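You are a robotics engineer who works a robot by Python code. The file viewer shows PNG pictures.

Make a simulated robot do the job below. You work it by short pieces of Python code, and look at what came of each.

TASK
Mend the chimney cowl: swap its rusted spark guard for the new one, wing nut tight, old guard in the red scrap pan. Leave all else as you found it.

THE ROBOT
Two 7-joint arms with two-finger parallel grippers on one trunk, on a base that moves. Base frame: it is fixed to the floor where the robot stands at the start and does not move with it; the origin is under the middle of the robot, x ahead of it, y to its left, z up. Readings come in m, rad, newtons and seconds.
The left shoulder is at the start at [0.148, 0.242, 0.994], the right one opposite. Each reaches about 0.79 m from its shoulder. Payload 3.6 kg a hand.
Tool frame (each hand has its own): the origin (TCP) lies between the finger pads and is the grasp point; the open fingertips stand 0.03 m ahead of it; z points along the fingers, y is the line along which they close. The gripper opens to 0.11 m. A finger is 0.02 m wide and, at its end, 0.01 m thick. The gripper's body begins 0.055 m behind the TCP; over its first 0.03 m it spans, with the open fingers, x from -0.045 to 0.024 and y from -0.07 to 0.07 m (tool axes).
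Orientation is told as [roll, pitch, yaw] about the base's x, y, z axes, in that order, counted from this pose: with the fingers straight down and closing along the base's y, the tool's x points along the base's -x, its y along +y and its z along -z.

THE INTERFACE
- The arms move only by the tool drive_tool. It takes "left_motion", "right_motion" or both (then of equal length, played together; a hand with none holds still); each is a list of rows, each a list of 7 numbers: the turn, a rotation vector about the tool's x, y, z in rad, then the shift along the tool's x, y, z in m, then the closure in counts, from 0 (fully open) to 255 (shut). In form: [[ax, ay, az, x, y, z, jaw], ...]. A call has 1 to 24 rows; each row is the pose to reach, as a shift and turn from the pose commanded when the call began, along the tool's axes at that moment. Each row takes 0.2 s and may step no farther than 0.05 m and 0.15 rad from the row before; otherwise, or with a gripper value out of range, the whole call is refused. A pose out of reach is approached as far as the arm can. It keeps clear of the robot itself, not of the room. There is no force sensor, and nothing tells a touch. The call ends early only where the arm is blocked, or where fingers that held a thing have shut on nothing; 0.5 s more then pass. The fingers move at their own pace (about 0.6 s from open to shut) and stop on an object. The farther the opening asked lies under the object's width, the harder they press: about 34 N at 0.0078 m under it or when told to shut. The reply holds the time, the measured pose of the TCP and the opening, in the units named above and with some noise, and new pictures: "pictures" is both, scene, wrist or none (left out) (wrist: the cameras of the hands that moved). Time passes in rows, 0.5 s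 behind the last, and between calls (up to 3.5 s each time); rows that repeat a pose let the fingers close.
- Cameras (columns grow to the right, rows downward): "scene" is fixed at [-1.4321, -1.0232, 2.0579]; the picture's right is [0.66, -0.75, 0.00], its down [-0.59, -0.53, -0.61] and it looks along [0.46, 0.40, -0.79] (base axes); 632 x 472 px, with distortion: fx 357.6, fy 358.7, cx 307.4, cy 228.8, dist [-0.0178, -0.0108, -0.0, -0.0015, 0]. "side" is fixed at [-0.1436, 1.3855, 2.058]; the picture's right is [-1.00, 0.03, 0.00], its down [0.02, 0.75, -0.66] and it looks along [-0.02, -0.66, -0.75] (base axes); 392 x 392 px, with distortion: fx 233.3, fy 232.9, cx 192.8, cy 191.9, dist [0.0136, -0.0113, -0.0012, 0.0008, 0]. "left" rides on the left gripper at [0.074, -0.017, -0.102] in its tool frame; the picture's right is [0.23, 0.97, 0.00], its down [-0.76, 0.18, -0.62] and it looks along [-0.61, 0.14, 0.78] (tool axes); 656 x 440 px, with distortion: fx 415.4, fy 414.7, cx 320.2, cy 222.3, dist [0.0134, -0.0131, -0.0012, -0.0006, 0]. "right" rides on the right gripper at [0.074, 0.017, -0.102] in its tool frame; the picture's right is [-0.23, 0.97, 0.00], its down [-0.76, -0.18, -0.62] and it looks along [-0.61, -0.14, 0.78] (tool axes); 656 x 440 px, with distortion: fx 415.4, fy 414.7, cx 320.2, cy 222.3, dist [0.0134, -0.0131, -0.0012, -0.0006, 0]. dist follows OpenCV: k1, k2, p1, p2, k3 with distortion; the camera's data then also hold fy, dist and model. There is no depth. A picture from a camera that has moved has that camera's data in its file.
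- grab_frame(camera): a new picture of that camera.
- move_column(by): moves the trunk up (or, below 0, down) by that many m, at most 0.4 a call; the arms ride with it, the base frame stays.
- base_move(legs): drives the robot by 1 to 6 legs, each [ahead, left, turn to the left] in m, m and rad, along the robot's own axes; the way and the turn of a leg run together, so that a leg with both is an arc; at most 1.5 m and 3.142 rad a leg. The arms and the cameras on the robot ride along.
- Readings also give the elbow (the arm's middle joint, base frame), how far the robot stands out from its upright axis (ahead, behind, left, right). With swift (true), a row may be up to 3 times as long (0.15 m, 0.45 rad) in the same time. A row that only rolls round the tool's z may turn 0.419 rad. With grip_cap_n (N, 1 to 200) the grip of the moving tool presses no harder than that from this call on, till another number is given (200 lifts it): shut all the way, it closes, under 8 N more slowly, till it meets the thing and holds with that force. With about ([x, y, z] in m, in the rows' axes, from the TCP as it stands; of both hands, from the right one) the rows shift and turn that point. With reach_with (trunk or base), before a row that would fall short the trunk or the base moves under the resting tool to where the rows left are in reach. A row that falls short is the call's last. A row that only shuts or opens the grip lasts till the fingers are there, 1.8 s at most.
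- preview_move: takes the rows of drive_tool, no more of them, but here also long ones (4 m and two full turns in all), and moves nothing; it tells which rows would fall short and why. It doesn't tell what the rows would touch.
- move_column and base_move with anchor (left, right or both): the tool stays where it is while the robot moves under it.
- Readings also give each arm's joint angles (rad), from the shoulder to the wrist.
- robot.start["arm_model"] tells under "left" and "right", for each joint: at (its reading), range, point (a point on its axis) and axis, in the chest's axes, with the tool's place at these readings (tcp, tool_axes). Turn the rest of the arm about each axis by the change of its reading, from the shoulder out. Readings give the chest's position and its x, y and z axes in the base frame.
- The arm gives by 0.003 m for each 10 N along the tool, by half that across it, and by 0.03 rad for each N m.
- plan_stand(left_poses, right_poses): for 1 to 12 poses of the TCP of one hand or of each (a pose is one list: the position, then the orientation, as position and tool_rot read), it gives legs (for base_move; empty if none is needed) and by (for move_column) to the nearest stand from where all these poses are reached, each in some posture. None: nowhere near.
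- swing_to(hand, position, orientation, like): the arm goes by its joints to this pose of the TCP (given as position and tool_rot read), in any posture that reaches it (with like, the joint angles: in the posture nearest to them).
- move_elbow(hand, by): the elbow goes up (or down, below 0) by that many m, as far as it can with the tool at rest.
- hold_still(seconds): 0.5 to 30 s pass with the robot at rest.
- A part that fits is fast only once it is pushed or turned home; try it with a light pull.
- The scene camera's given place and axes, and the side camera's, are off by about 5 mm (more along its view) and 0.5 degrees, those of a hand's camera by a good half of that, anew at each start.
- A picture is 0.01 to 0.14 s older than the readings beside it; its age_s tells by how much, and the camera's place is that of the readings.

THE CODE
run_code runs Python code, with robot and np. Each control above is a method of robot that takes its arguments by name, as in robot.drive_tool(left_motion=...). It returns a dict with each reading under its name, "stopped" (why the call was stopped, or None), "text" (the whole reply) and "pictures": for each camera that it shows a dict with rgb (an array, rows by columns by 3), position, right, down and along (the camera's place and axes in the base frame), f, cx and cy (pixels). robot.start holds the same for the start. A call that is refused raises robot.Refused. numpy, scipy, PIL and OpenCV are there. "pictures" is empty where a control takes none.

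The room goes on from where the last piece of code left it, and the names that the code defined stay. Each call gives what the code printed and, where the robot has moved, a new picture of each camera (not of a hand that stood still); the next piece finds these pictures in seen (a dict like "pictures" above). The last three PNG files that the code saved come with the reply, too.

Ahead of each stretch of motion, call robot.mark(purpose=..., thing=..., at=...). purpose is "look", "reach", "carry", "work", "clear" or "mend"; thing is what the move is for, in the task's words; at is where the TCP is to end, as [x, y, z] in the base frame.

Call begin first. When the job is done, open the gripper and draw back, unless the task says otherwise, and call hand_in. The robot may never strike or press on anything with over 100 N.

Request:
begin()

```text
The code runs in /workdir/runs/start0.
time: 0.0
left_position: [0.3217, 0.1324, 1.1868]
left_tool_rot: [0.001, 0.003, 0.001]
left_gripper_width: 0.1102
left_joint angles: [2.927, 0.559, -1.365, 1.731, -1.656, 2.69, -2.751]
left_elbow: [0.2979, 0.3809, 1.2309]
right_position: [0.3965, -0.11, 1.1352]
right_tool_rot: [-0.001, 0.0, 0.001]
right_gripper_width: 0.1103
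right_joint angles: [2.826, 0.513, -1.518, 1.726, -1.606, 2.403, -2.672]
right_elbow: [0.3257, -0.3707, 1.2157]
trunk travel left (down, up): [-0.114, 0.649]
robot x, y, heading: [0.0027, -0.0017, -0.002]
stands out: [0.451, 0.27, 0.45, 0.432]
chest position: [0.1303, -0.0006, 1.0009]
chest axes: [[0.9332, 0.0003, -0.3595], [-0.0001, 1.0, 0.0005], [0.3595, -0.0004, 0.9332]]
at 0 s; pictures: scene, right, left, side
```

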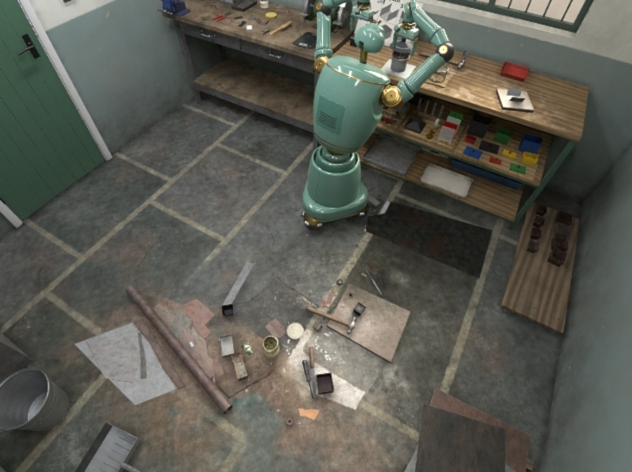

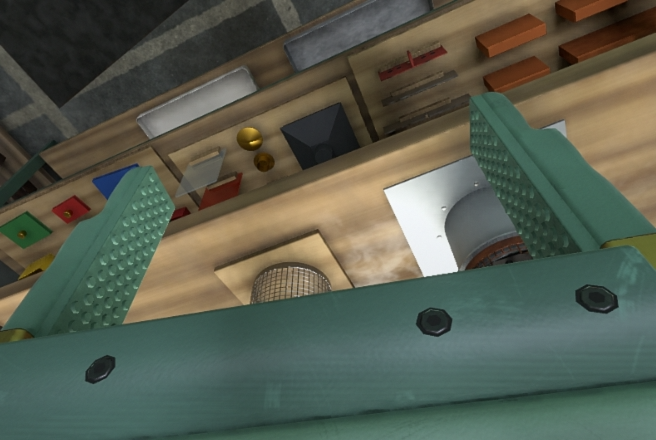

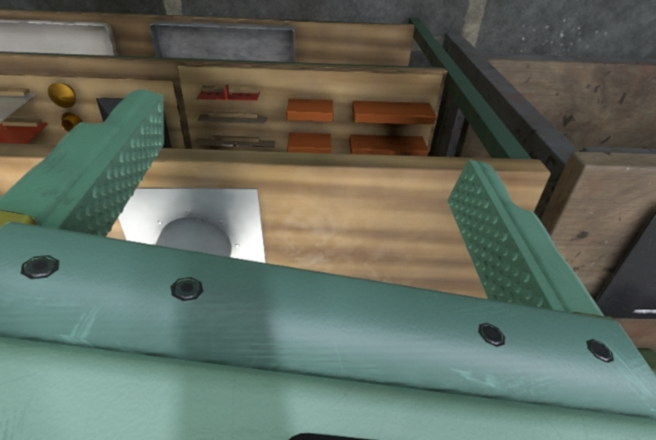

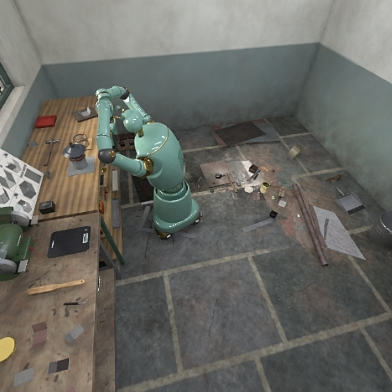

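```python
from PIL import Image
import cv2, json
S=robot.start
print(S.keys())
print({k:(v if k not in('pictures','text') else None) for k,v in S.items()})
P=S['pictures']
for k,v in P.items(): print(k,{a:b for a,b in v.items() if a!='rgb'})
def crop(p,box,s,name):
    im=Image.fromarray(np.asarray(p['rgb'] if isinstance(p,dict) else p).astype(np.uint8)).crop(box)
    im=im.resize((int(im.width*s),int(im.height*s)),Image.BICUBIC); im.save(name)
crop(P['scene'],(350,0,560,130),6,'a.png')
crop(P['side'],(20,85,130,195),9,'b.png')
```

```text
dict_keys(['stopped', 'text', 'time', 'left_position', 'left_tool_rot', 'left_gripper_width', 'left_joint angles', 'left_elbow', 'right_position', 'right_tool_rot', 'right_gripper_width', 'right_joint angles', 'right_elbow', 'trunk travel left (down, up)', 'robot x, y, heading', 'stands out', 'chest position', 'chest axes', 'pictures', 'arm_model'])
{'stopped': None, 'text': None, 'time': 0.0, 'left_position': [0.3217, 0.1324, 1.1868], 'left_tool_rot': [0.001, 0.003, 0.001], 'left_gripper_width': 0.1102, 'left_joint angles': [2.927, 0.559, -1.365, 1.731, -1.656, 2.69, -2.751], 'left_elbow': [0.2979, 0.3809, 1.2309], 'right_position': [0.3965, -0.11, 1.1352], 'right_tool_rot': [-0.001, 0.0, 0.001], 'right_gripper_width': 0.1103, 'right_joint angles': [2.826, 0.513, -1.518, 1.726, -1.606, 2.403, -2.672], 'right_elbow': [0.3257, -0.3707, 1.2157], 'trunk travel left (down, up)': [-0.114, 0.649], 'robot x, y, heading': [0.0027, -0.0017, -0.002], 'stands out': [0.451, 0.27, 0.45, 0.432], 'chest position': [0.1303, -0.0006, 1.0009], 'chest axes': [[0.9332, 0.0003, -0.3595], [-0.0001, 1.0, 0.0005], [0.3595, -0.0004, 0.9332]], 'pictures': None, 'arm_model': {'left': {'at': [2.92692, 0.55816, -1.36432, 1.73206, -1.65597, 2.68955, -2.74994], 'range':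 [[-1.15192, 2.96706], [-0.40143, 2.56563], [-2.56563, 2.56563], [0.03491, 2.51327], [-2.86234, 2.86234], [-2.86234, 2.86234], [-3.00197, 3.00197]], 'point': [[0.0196, 0.1742, 0.0], [0.0196, 0.2422, 0.0], [0.0365, 0.2918, 0.0775], [0.0734, 0.3834, 0.2745], [0.0673, 0.3114, 0.3388], [0.0442, 0.1343, 0.4192], [0.0639, 0.1343, 0.3678]], 'axis': [[-0.0002, -1.0, 0.0005], [-0.9771, 0.0003, 0.2128], [-0.1806, -0.53, -0.8285], [0.9794, -0.1741, -0.1021], [0.118, 0.9042, -0.4104], [0.1282, 0.8015, 0.5841], [-0.3587, 0.0012, 0.9334]], 'slides': [False, False, False, False, False, False, False], 'tcp': [0.1123, 0.1341, 0.2418], 'tool_axes': [[-0.9334, -0.0016, -0.3587], [-0.0011, 1.0, -0.0017], [0.3587, -0.0012, -0.9334]]}, 'right': {'at': [2.82621, 0.5126, -1.51774, 1.72578, -1.60658, 2.40279, -2.6728], 'range': [[-1.15192, 2.96706], [-0.40143, 2.56563], [-2.56563, 2.56563], [0.03491, 2.51327], [-2.86234, 2.86234], [-2.86234, 2.86234], [-3.00197, 3.00197]], 'point': [[0.0196, -0.1732, 0.0002], [0.0196, -0.2412, 0.0002], [0.0448, -0.2871, 0.0778], [0.1068, -0.3687, 0.2729], [0.1204, -0.2927, 0.331], [0.1319, -0.1094, 0.3991], [0.1516, -0.1095, 0.3478]], 'axis': [[-0.0002, -1.0, 0.0005], [0.9508, -0.0003, -0.3099], [0.27, -0.4901, 0.8288], [-0.9575, -0.0459, 0.2848], [0.0587, 0.9357, 0.3479], [-0.1855, 0.7722, -0.6078], [0.3592, -0.0005, -0.9333]], 'slides': [False, False, False, False, False, False, False], 'tcp': [0.2001, -0.1095, 0.2218], 'tool_axes': [[-0.9333, -0.0002, -0.3592], [0.0, 1.0, -0.0006], [0.3592, -0.0005, -0.9333]]}}}
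scene {'position': array([-1.4321, -1.0232,  2.0579]), 'right': array([ 0.6619, -0.7496,  0.    ]), 'down': array([-0.5947, -0.5251, -0.6088]), 'along': array([ 0.4564,  0.403 , -0.7933]), 'f': 357.6, 'cx': 307.4, 'cy': 228.8, 'fy': 358.7, 'dist': array([-0.0178, -0.0108, -0.    , -0.0015,  0.    ]), 'model': 'radial', 'age_s': 0.017}
right {'position': array([ 0.3222, -0.0932,  1.2382]), 'right': array([0.2263, 0.974 , 0.0018]), 'down': array([ 0.762 , -0.1781,  0.6227]), 'along': array([ 0.6068, -0.1395, -0.7825]), 'f': 415.4, 'cx': 320.2, 'cy': 222.3, 'fy': 414.7, 'dist': array([ 0.0134, -0.0131, -0.0012, -0.0006,  0.    ]), 'model': 'radial', 'age_s': 0.022}
left {'position': array([0.2476, 0.114 , 1.2869]), 'right': array([-2.287e-01,  9.734e-01, -1.000e-04]), 'down': array([0.7615, 0.179 , 0.623 ]), 'along': array([ 0.6065,  0.1424, -0.7823]), 'f': 415.4, 'cx': 320.2, 'cy': 222.3, 'fy': 414.7, 'dist': array([ 0.0134, -0.0131, -0.0012, -0.0006,  0.    ]), 'model': 'radial', 'age_s': 0.038}
side {'position': array([-0.1436,  1.3855,  2.058 ]), 'right': array([-0.9996,  0.0288,  0.    ]), 'down': array([ 0.0216,  0.7496, -0.6615]), 'along': array([-0.019 , -0.6612, -0.7499]), 'f': 233.3, 'cx': 192.8, 'cy': 191.9, 'fy': 232.9, 'dist': array([ 0.0136, -0.0113, -0.0012,  0.0008,  0.    ]), 'model': 'radial', 'age_s': 0.036}
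at 0 s; pictures: a.png, b.png
```

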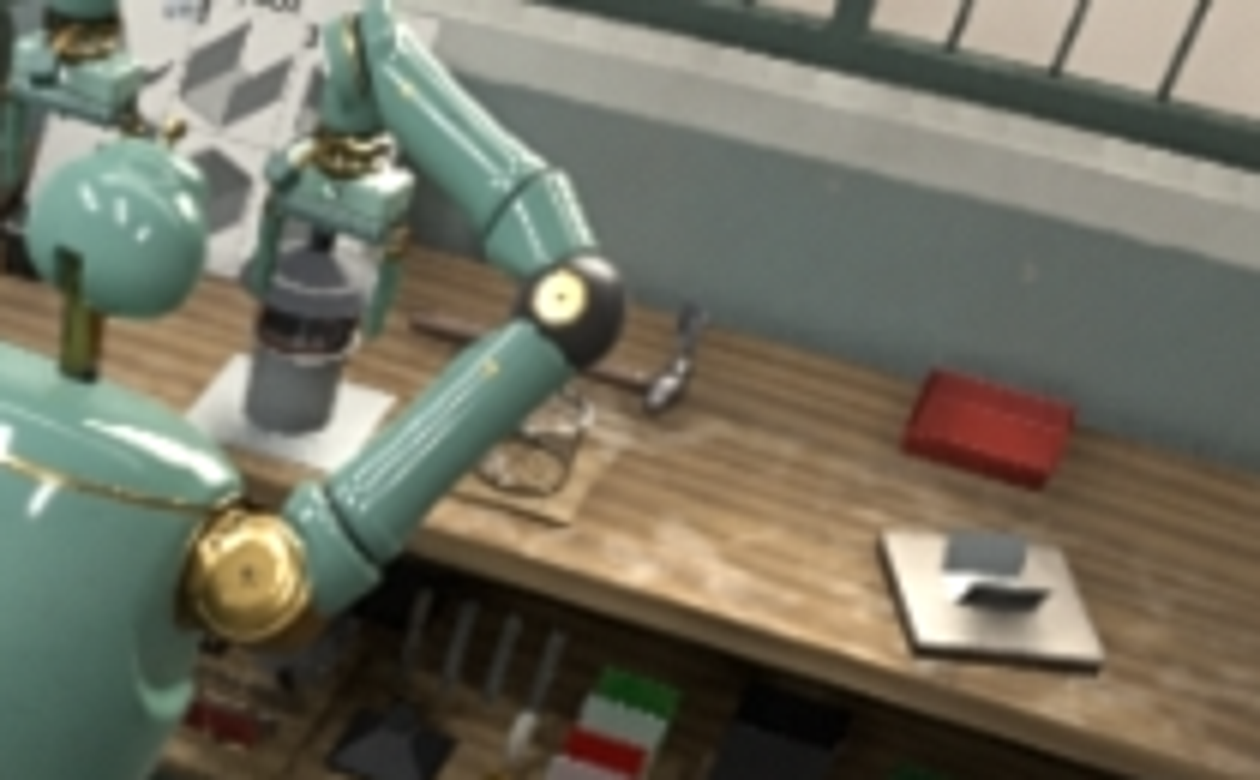

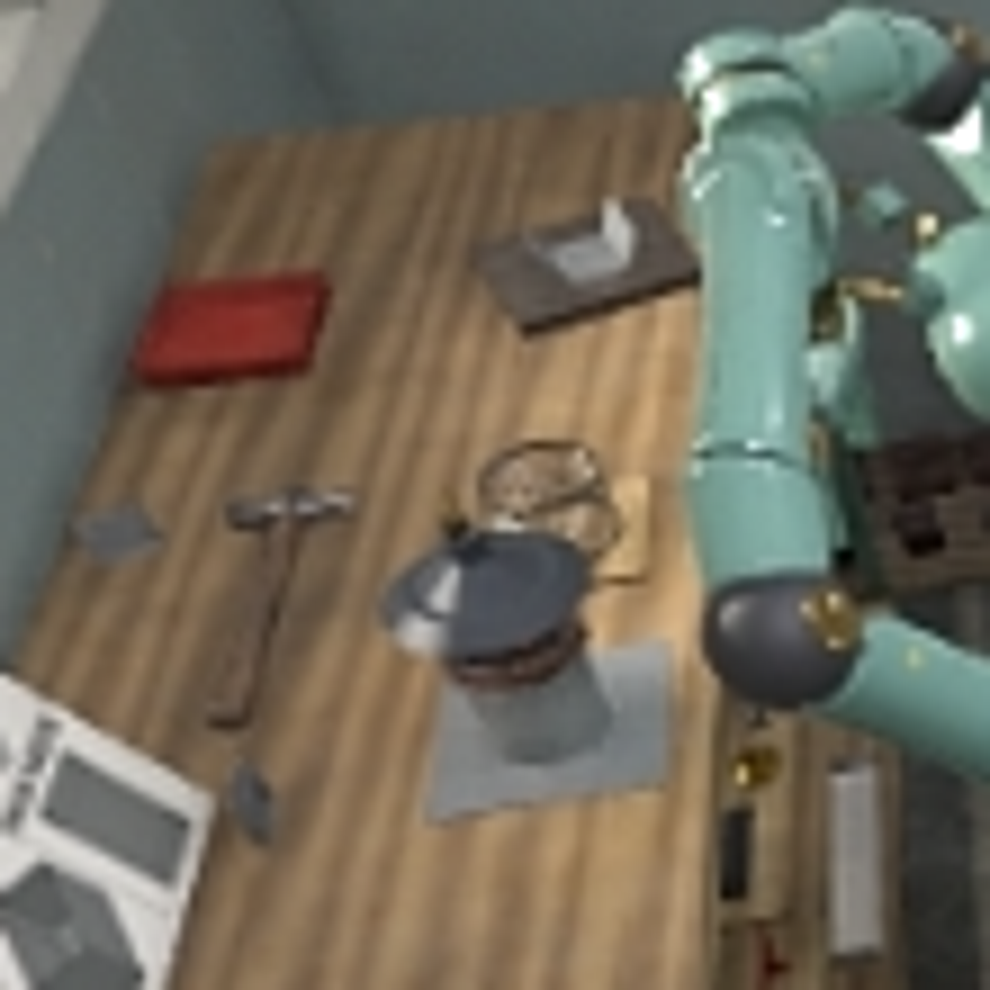

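```python
from scipy.spatial.transform import Rotation as Rot
np.set_printoptions(precision=4,suppress=True)
def Kd(p): return np.array([[p['f'],0,p['cx']],[0,p.get('fy',p['f']),p['cy']],[0,0,1.]]),np.array(p.get('dist',[0]*5),float)
def camR(p):
    R=np.array([p['right'],p['down'],p['along']],float).T
    u,s,vt=np.linalg.svd(R); return u@vt
def ray(p,uv):
    K,d=Kd(p); x=cv2.undistortPoints(np.array([[uv]],float),K,d)[0,0]
    v=camR(p)@np.array([x[0],x[1],1]); return np.array(p['position'],float),v/np.linalg.norm(v)
def proj(p,X):
    K,d=Kd(p); X=np.atleast_2d(np.array(X,float)); c=(X-p['position'])@camR(p)
    return cv2.projectPoints(c,np.zeros(3),np.zeros(3),K,d)[0][:,0]
def tri(*obs):
    A=np.zeros((3,3));b=np.zeros(3)
    for p,uv in obs:
        o,v=ray(p,uv);M=np.eye(3)-np.outer(v,v);A+=M;b+=M@o
    X=np.linalg.solve(A,b)
    return X,[np.round(proj(p,X)[0]-uv,1).tolist() for p,uv in obs]
def onz(p,uv,z):
    o,v=ray(p,uv); return o+v*(z-o[2])/v[2]
sc=lambda u,v:(350+u/6-.5,v/6-.5)
sd=lambda u,v:(20+u/9-.5,85+v/9-.5)
print('plate near-left',tri((P['side'],sd(669,783)),(P['left'],(258,189)),(P['right'],(565,121))))
print('plate near-right',tri((P['side'],sd(668,643)),(P['right'],(385,188))))
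print('plate far-right',tri((P['scene'],sc(395,398)),(P['side'],sd(445,668))))
print('plate far-left',tri((P['scene'],sc(235,355)),(P['side'],sd(426,822))))
print('nut',tri((P['scene'],sc(320,240)),(P['side'],sd(460,535))))
print('pan',tri((P['scene'],sc(990,420)),(P['side'],sd(235,325))))
print('pan c',tri((P['scene'],sc(1045,470)),(P['side'],sd(330,275))))
print('pan c',tri((P['scene'],sc(935,370)),(P['side'],sd(133,368))))
print('board near right',tri((P['scene'],sc(570,522)),(P['right'],(215,268)),(P['side'],sd(645,478))))
print('board near left',tri((P['right'],(319,230)),(P['side'],sd(643,578))))
print('guard top',tri((P['scene'],sc(548,412)),(P['side'],sd(540,480))))
print('guard bot',tri((P['scene'],sc(523,465)),(P['side'],sd(560,520))))
crop(P['right'],(200,110,600,310),3,'a.png')
crop(P['left'],(100,160,300,280),5,'b.png')
def avg(cam,n=8):
    fr=[robot.grab_frame(camera=cam)['pictures'][cam] for i in range(n)]
    p=dict(fr[-1]); p['rgb']=np.mean([f['rgb'].astype(float) for f in fr],0)
    for k in('position','right','down','along'): p[k]=np.mean([f[k] for f in fr],0)
    return p
r=robot.grab_frame(camera='side'); print(r.keys(), r['text'])
```

```text
plate near-left (array([0.552 , 0.1038, 0.8543]), [[0.5, 0.3], [-1.2, 1.8], [0.8, 1.2]])
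plate near-right (array([ 0.5985, -0.0807,  0.8499]), [[0.7, 0.3], [0.6, 4.7]])
plate far-right (array([ 0.7783, -0.0434,  0.8479]), [[1.3, -1.6], [1.2, 1.2]])
plate far-left (array([0.7373, 0.1429, 0.8456]), [[1.0, -1.2], [1.0, 0.9]])
nut (array([0.6667, 0.0283, 1.0385]), [[1.6, -2.2], [1.6, 1.7]])
pan (array([ 1.1506, -0.5667,  0.8669]), [[1.3, -1.5], [0.9, 1.1]])
pan c (array([ 1.0822, -0.6523,  0.8712]), [[1.5, -1.7], [0.9, 1.1]])
pan c (array([ 1.213, -0.479,  0.871]), [[1.6, -1.9], [1.2, 1.4]])
board near right (array([ 0.6714, -0.3137,  0.851 ]), [[1.3, -1.2], [1.2, 3.2], [1.4, 1.1]])
board near left (array([ 0.6405, -0.1674,  0.8531]), [[0.4, 5.4], [0.8, 0.5]])
guard top (array([ 0.7316, -0.232 ,  0.9137]), [[0.7, -0.9], [0.6, 0.6]])
guard bot (array([ 0.7244, -0.2289,  0.8639]), [[1.6, -1.9], [1.3, 1.4]])
dict_keys(['stopped', 'text', 'taken', 'pictures']) taken
at 0 s; pictures: a.png, b.png
```

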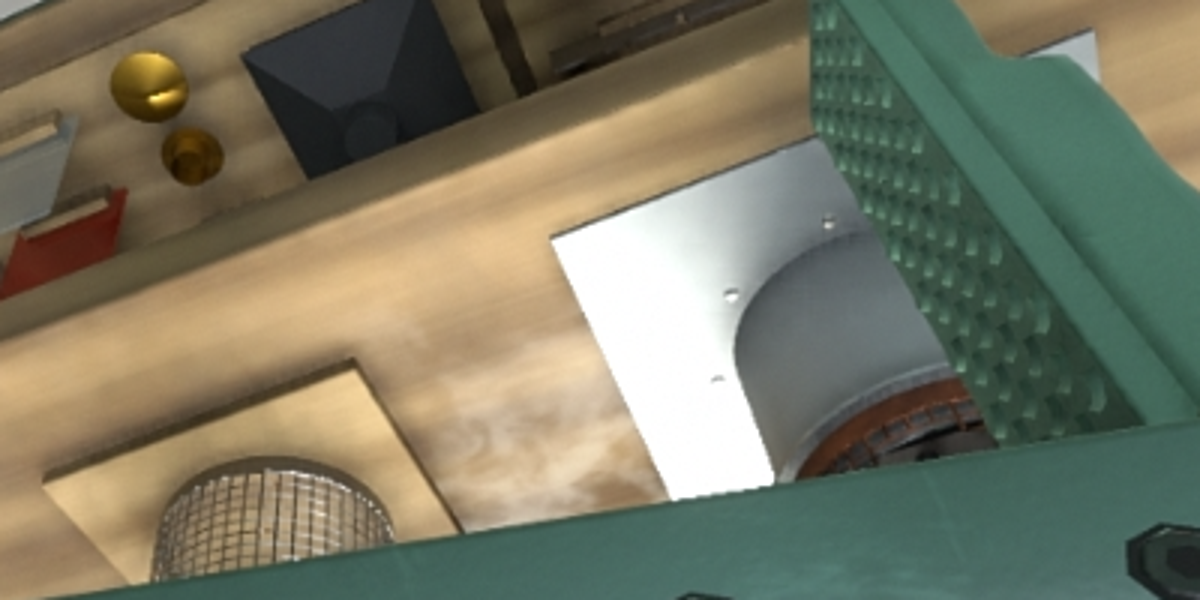

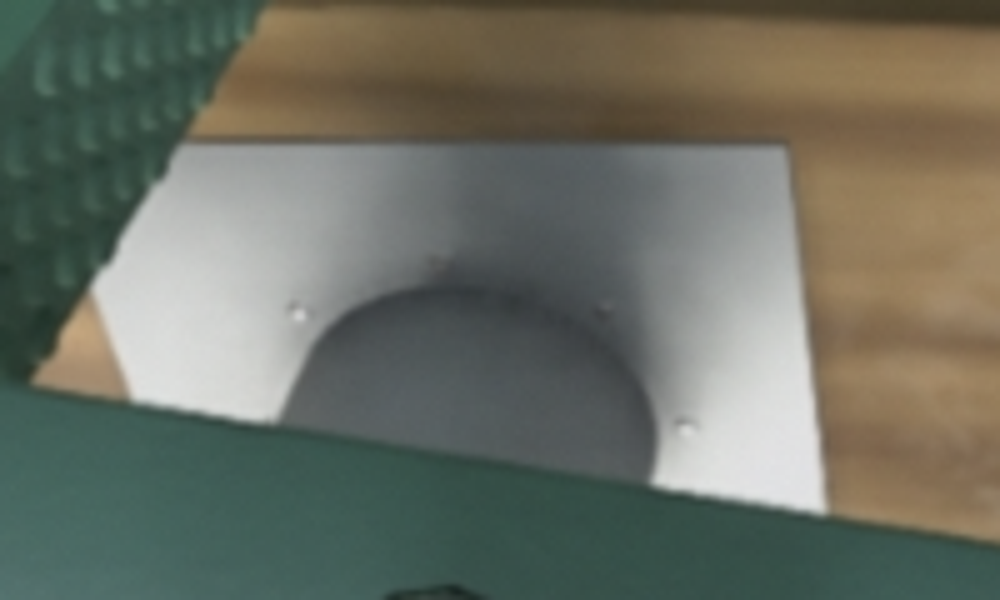

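```python
A0={c:avg(c,16) for c in('scene','side','left','right')}
def crop(p,box,s,name,gain=1.0,gamma=1.0):
    a=np.asarray(p['rgb'] if isinstance(p,dict) else p).astype(np.float32)[box[1]:box[3],box[0]:box[2]]
    a=cv2.resize(a,None,fx=s,fy=s,interpolation=cv2.INTER_LANCZOS4)
    a=255*np.clip(a*gain/255,0,1)**gamma
    Image.fromarray(a.astype(np.uint8)).save(name)
crop(A0['scene'],(375,25,455,95),13,'a.png',1.2,0.8)
crop(A0['side'],(55,125,105,182),17,'b.png',1.2,0.8)
crop(A0['side'],(0,60,220,300),4,'c.png',1.1,0.9)
for uv in [(97,100),(99,180),(98,211),(40,102),(25,152)]: print(uv,onz(A0['side'],uv,0.85))
for uv in [(580,138),(587,86),(450,98),(470,53)]: print(uv,onz(A0['scene'],uv,0.85))
```

```text
(97, 100) [ 0.7975 -0.9994  0.85  ]
(99, 180) [0.4995 0.1866 0.85  ]
(98, 211) [0.4401 0.4672 0.85  ]
(40, 102) [ 1.379  -0.9712  0.85  ]
(25, 152) [ 1.1723 -0.1485  0.85  ]
(580, 138) [ 0.7038 -1.1084  0.85  ]
(587, 86) [ 1.2938 -0.9883  0.85  ]
(450, 98) [ 0.5634 -0.399   0.85  ]
(470, 53) [ 1.1646 -0.2416  0.85  ]
at 0 s; pictures: a.png, b.png, c.png
```

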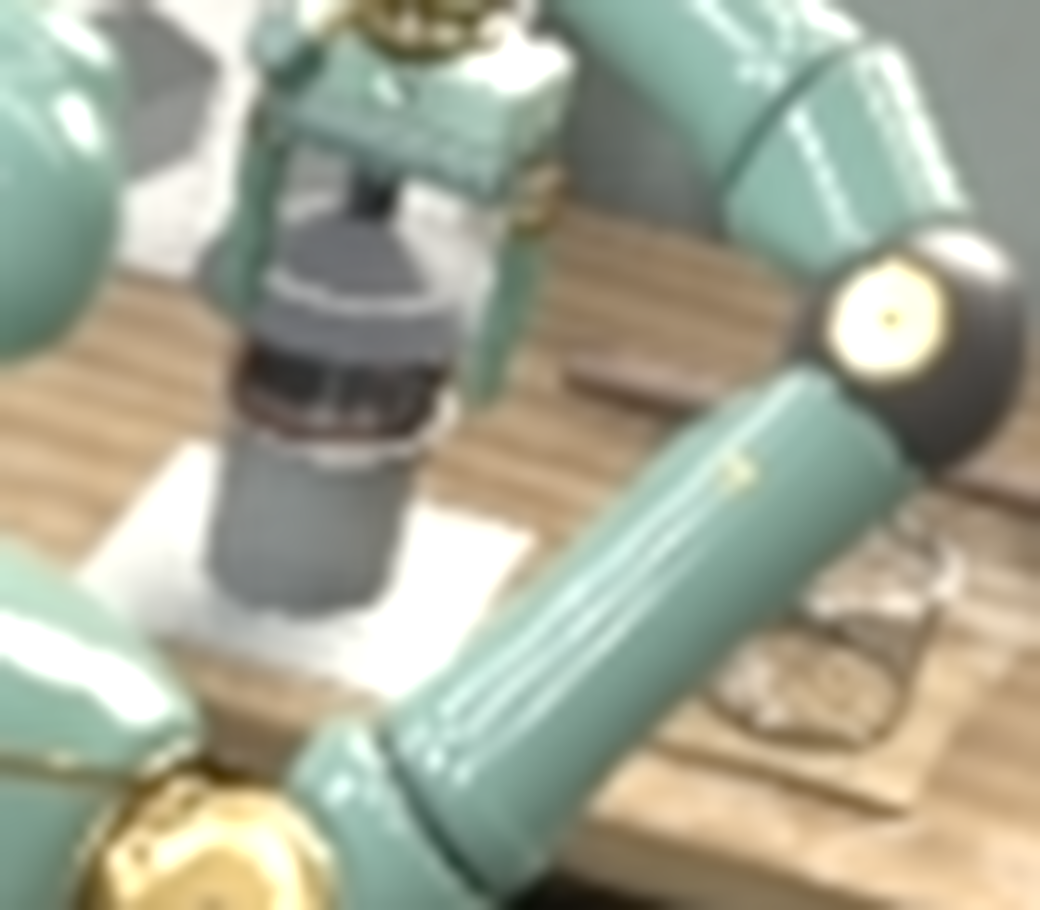

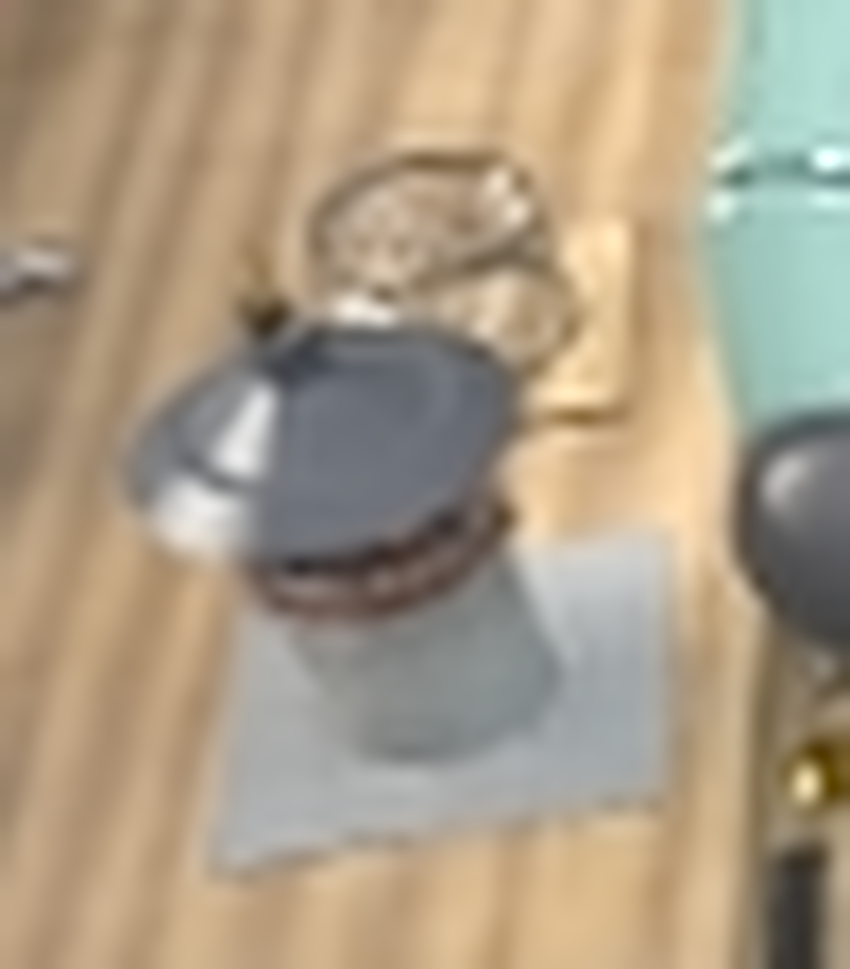

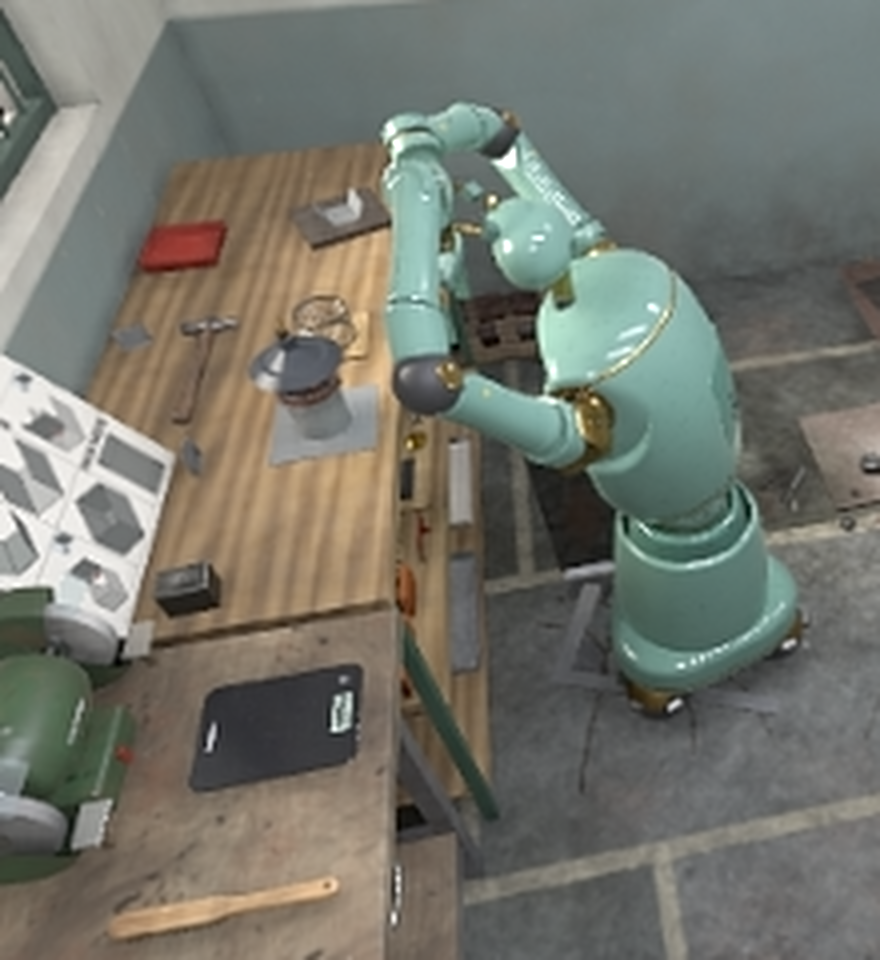

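```python
R0=np.diag([-1.,1,-1])
def rpy2R(r): return Rot.from_euler('xyz',r).as_matrix()@R0
def R2rpy(R): return Rot.from_matrix(R@R0.T).as_euler('xyz')
AM=S['arm_model']
def fk(hand,q,st,full=False):
    m=AM[hand]; R=np.eye(3);t=np.zeros(3);pts=[]
    for i in range(7):
        a=np.array(m['axis'][i]);a=a/np.linalg.norm(a);p=np.array(m['point'][i])
        pts.append(R@p+t)
        Ri=Rot.from_rotvec(a*(q[i]-m['at'][i])).as_matrix()
        t=t+R@(p-Ri@p);R=R@Ri
    C=np.array(st['chest axes']).T;c=np.array(st['chest position'])
    P_=C@(R@np.array(m['tcp'])+t)+c;RR=C@R@np.array(m['tool_axes']).T
    if full: return P_,RR,np.array([C@p+c for p in pts])
    return P_,RR
for h in('left','right'): print(fk(h,S[h+'_joint angles'],S,True))
def ps(**k):
    try:
        r=robot.plan_stand(**k); print(r['text'])
    except Exception as e: print('ERR',e)
ps(left_poses=[[0.667,0.03,1.06,0,0,0],[0.667,0.03,1.15,0,0,0]])
ps(left_poses=[[0.667,0.03,1.06,0,0,0],[0.667,0.03,1.15,0,0,0]],right_poses=[[0.667,0.03,1.0,0,0,0],[0.667,0.03,1.18,0,0,0],[0.728,-0.23,0.9,0,0,0]])
ps(right_poses=[[1.15,-0.567,0.92,0,0,0]])
ps(right_poses=[[1.15,-0.567,0.92,0,-0.6,0]])
ps(right_poses=[[1.15,-0.567,0.92,0,-0.8,-0.3],[0.667,0.03,1.0,0,-0.8,0.5],[0.667,0.03,1.18,0,0,0],[0.728,-0.23,0.9,0,0,0]])
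crop(A0['scene'],(290,150,420,250),8,'a.png',1.2,0.8)
crop(A0['side'],(120,170,220,260),10,'b.png',1.2,0.8)
for uv in [(141,203),(152,202),(138,230),(153,231),(165,237),(199,219),(122,262),(118,200)]: print(uv,onz(A0['side'],uv,0.0))
```

```text
(array([0.3222, 0.1337, 1.1865]), array([[-1.    , -0.0023, -0.0016],
       [-0.0023,  1.    , -0.0019],
       [ 0.0016, -0.0019, -1.    ]]), array([[0.1486, 0.1736, 0.9939],
       [0.1486, 0.2416, 0.994 ],
       [0.1922, 0.2912, 1.0602],
       [0.2974, 0.3829, 1.2308],
       [0.3149, 0.311 , 1.293 ],
       [0.3226, 0.134 , 1.3765],
       [0.3225, 0.134 , 1.3214]]))
(array([ 0.3967, -0.1103,  1.1358]), array([[-1.0001,  0.0007, -0.0013],
       [ 0.0007,  1.    , -0.    ],
       [ 0.0013, -0.    , -1.0001]]), array([[ 0.1487, -0.1738,  0.994 ],
       [ 0.1487, -0.2418,  0.9939],
       [ 0.2001, -0.2878,  1.0572],
       [ 0.3281, -0.3695,  1.2169],
       [ 0.3617, -0.2935,  1.2663],
       [ 0.397 , -0.1103,  1.3258],
       [ 0.3969, -0.1103,  1.2708]]))
legs: [[0.225, -0.075, 0.0]]
by: 0.0
legs: [[0.225, 0.0, 0.0]]
by: 0.2
legs: [[0.375, -0.6, 0.0], [0.0, 0.0, 1.047]]
by: 0.0
legs: [[0.3, -0.45, 0.0], [0.0, 0.0, 0.524]]
by: -0.1
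legs: [[0.3, -0.225, 0.0], [0.0, 0.0, 0.524]]
by: 0.1
(141, 203) [ 0.3935 -0.2785  0.    ]
(152, 202) [ 0.2707 -0.2895  0.    ]
(138, 230) [0.3823 0.0778 0.    ]
(153, 231) [0.2273 0.0942 0.    ]
(165, 237) [0.1009 0.168  0.    ]
(199, 219) [-0.2508 -0.0411  0.    ]
(122, 262) [0.4868 0.4218 0.    ]
(118, 200) [ 0.6606 -0.3299  0.    ]
at 0 s; pictures: scene, side, a.png, b.png
```

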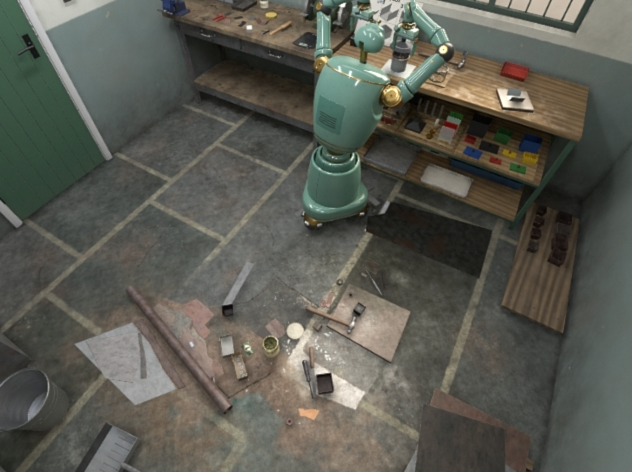

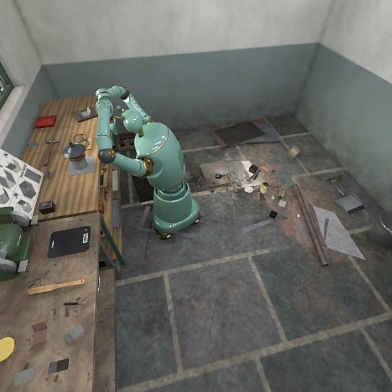

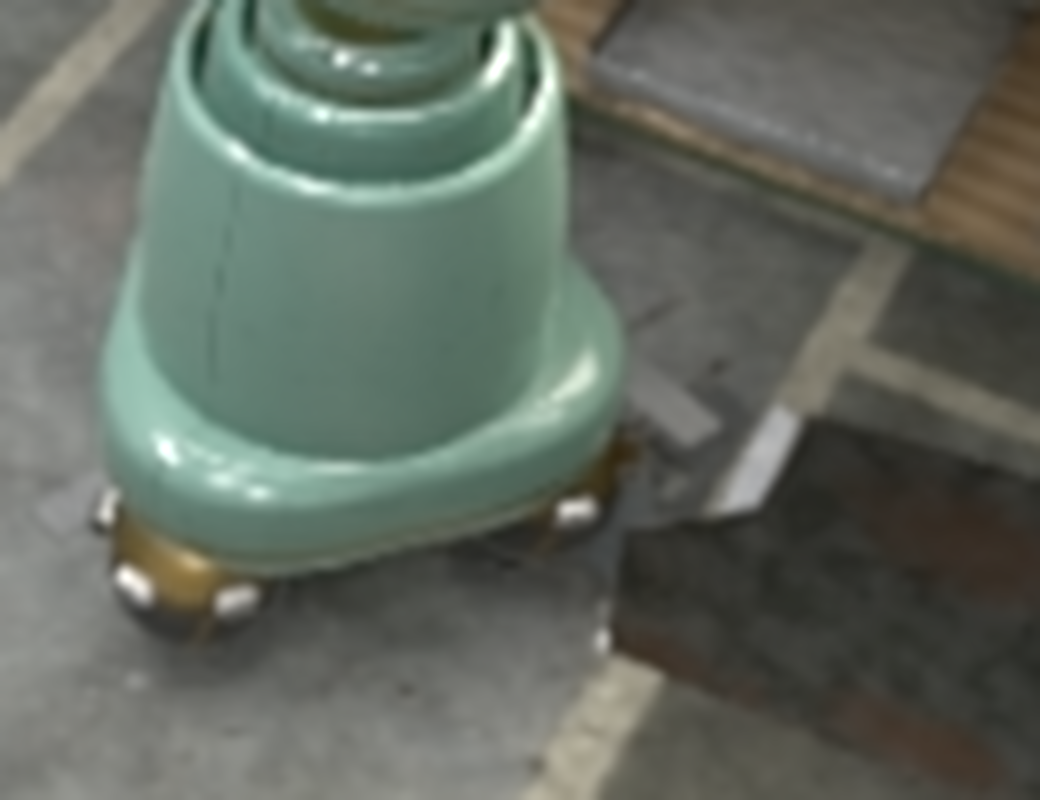

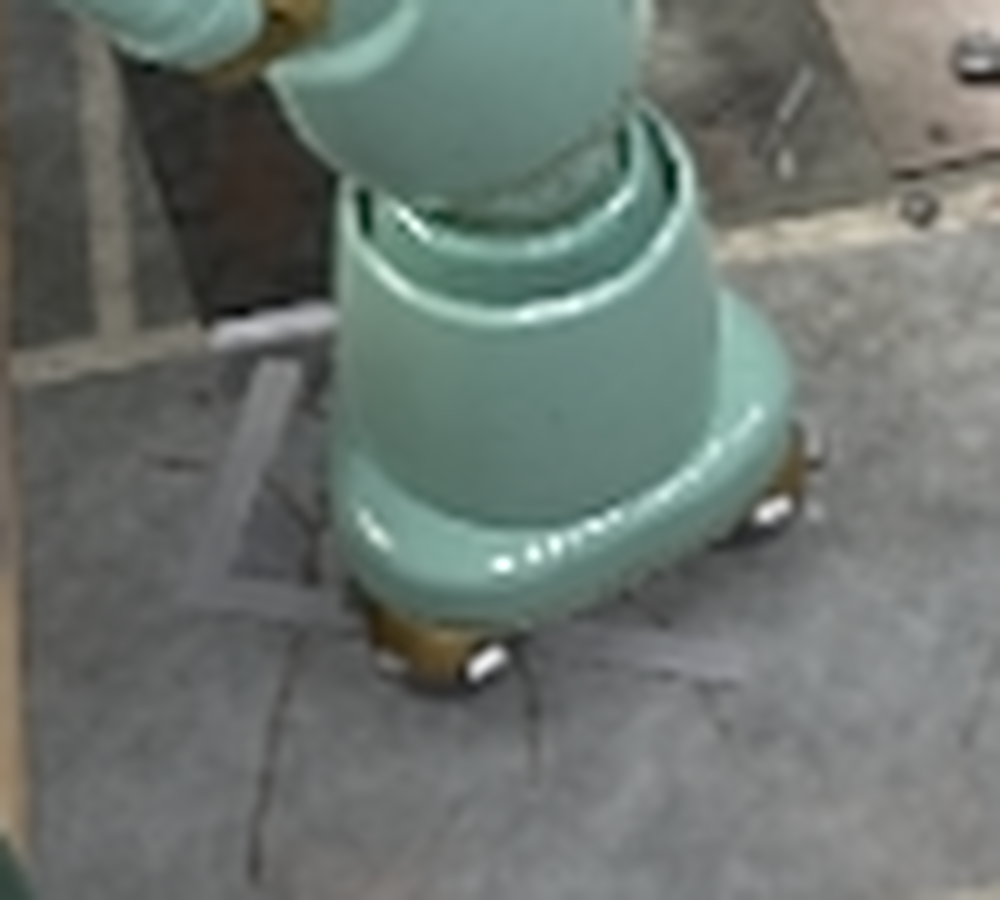

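```python
robot.mark(purpose='reach',thing='wing nut',at=[0.543,0.105,1.187])
st=robot.move_column(by=0.3,anchor='both'); print(st['text'])
```

```text
time: 5.1
left_position: [0.3216, 0.1327, 1.1863]
left_tool_rot: [0.001, 0.003, 0.001]
left_gripper_width: 0.1102
left_joint angles: [1.913, 0.703, -1.588, 2.265, -1.911, 1.897, -2.189]
left_elbow: [0.2881, 0.4203, 1.3726]
right_position: [0.3962, -0.1098, 1.1348]
right_tool_rot: [-0.001, 0.001, 0.001]
right_gripper_width: 0.1103
right_joint angles: [1.909, 0.562, -1.81, 1.984, -1.899, 1.676, -2.271]
right_elbow: [0.314, -0.3807, 1.3704]
trunk travel left (down, up): [-0.414, 0.349]
robot x, y, heading: [0.0027, -0.0016, -0.002]
stands out: [0.456, 0.27, 0.482, 0.45]
chest position: [0.0234, -0.0006, 1.302]
chest axes: [[0.9979, 0.0002, -0.0643], [-0.0002, 1.0, 0.0004], [0.0643, -0.0004, 0.9979]]
at 5 s; pictures: scene, side
```

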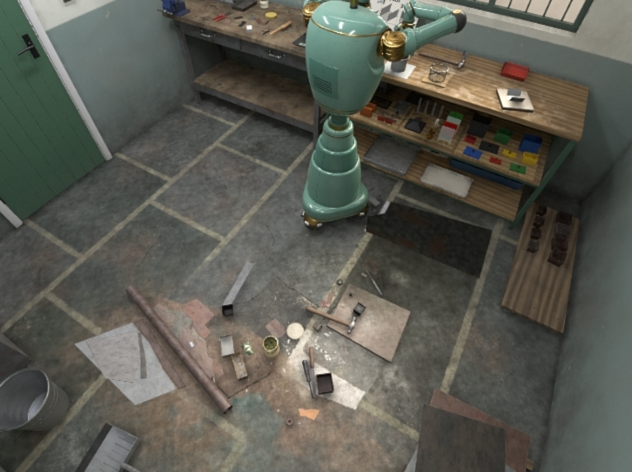

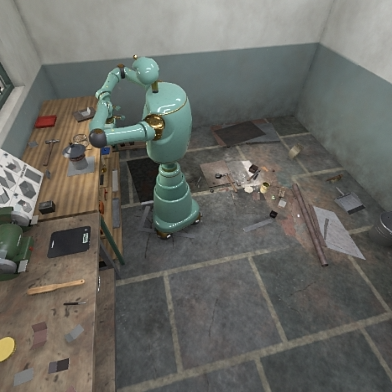

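```python
A1={c:avg(c,8) for c in('scene','side')}
st=robot.base_move(legs=[[0.235,-0.125,0.237]]); print(st['text'])
A2={c:avg(c,8) for c in('left','right')}
```

```text
time: 8.3
left_position: [0.5294, 0.109, 1.1873]
left_tool_rot: [0.0, 0.0, 0.244]
left_gripper_width: 0.1102
left_joint angles: [1.913, 0.723, -1.59, 2.267, -1.911, 1.894, -2.204]
left_elbow: [0.4252, 0.3858, 1.3697]
right_position: [0.6593, -0.1092, 1.1347]
right_tool_rot: [0.0, 0.0, 0.243]
right_gripper_width: 0.1103
right_joint angles: [1.908, 0.545, -1.808, 1.969, -1.897, 1.679, -2.269]
right_elbow: [0.6462, -0.3869, 1.371]
trunk travel left (down, up): [-0.416, 0.348]
robot x, y, heading: [0.2485, -0.0941, 0.244]
stands out: [0.455, 0.314, 0.48, 0.452]
chest position: [0.2709, -0.0962, 1.3029]
chest axes: [[0.9689, 0.2395, -0.0622], [-0.2396, 0.9708, 0.0058], [0.0617, 0.0093, 0.998]]
at 8 s; pictures: scene, right, left, side
```

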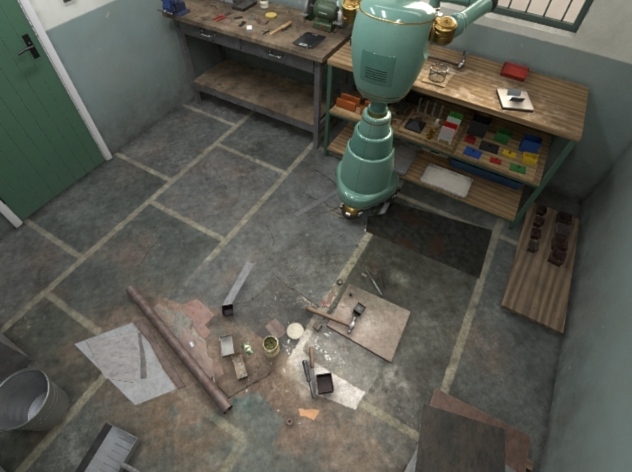

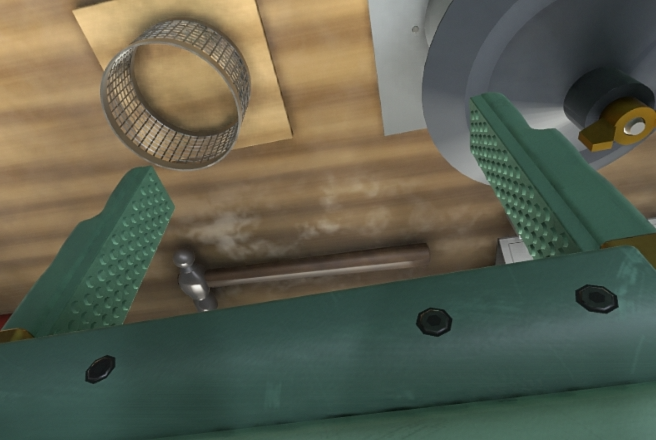

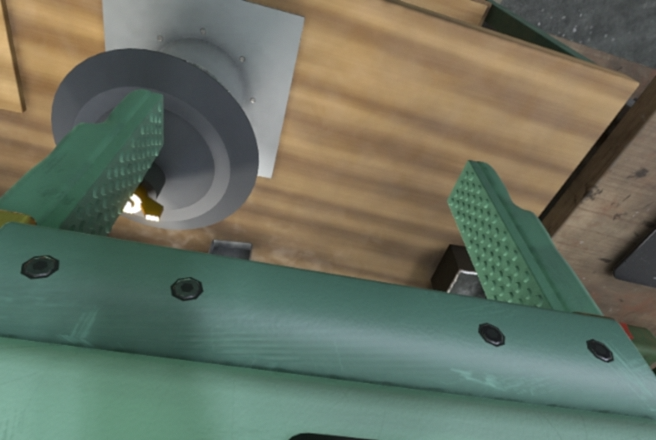

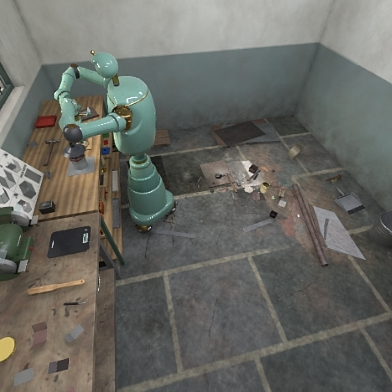

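```python
crop(A2['right'],(546,50,656,170),8,'a.png',1.3,0.7)
crop(A2['left'],(100,150,190,240),10,'b.png',1.0,0.8)
crop(A2['right'],(60,0,310,190),5,'c.png',1.0,1)
```

```text
at 8 s; pictures: a.png, b.png, c.png
```

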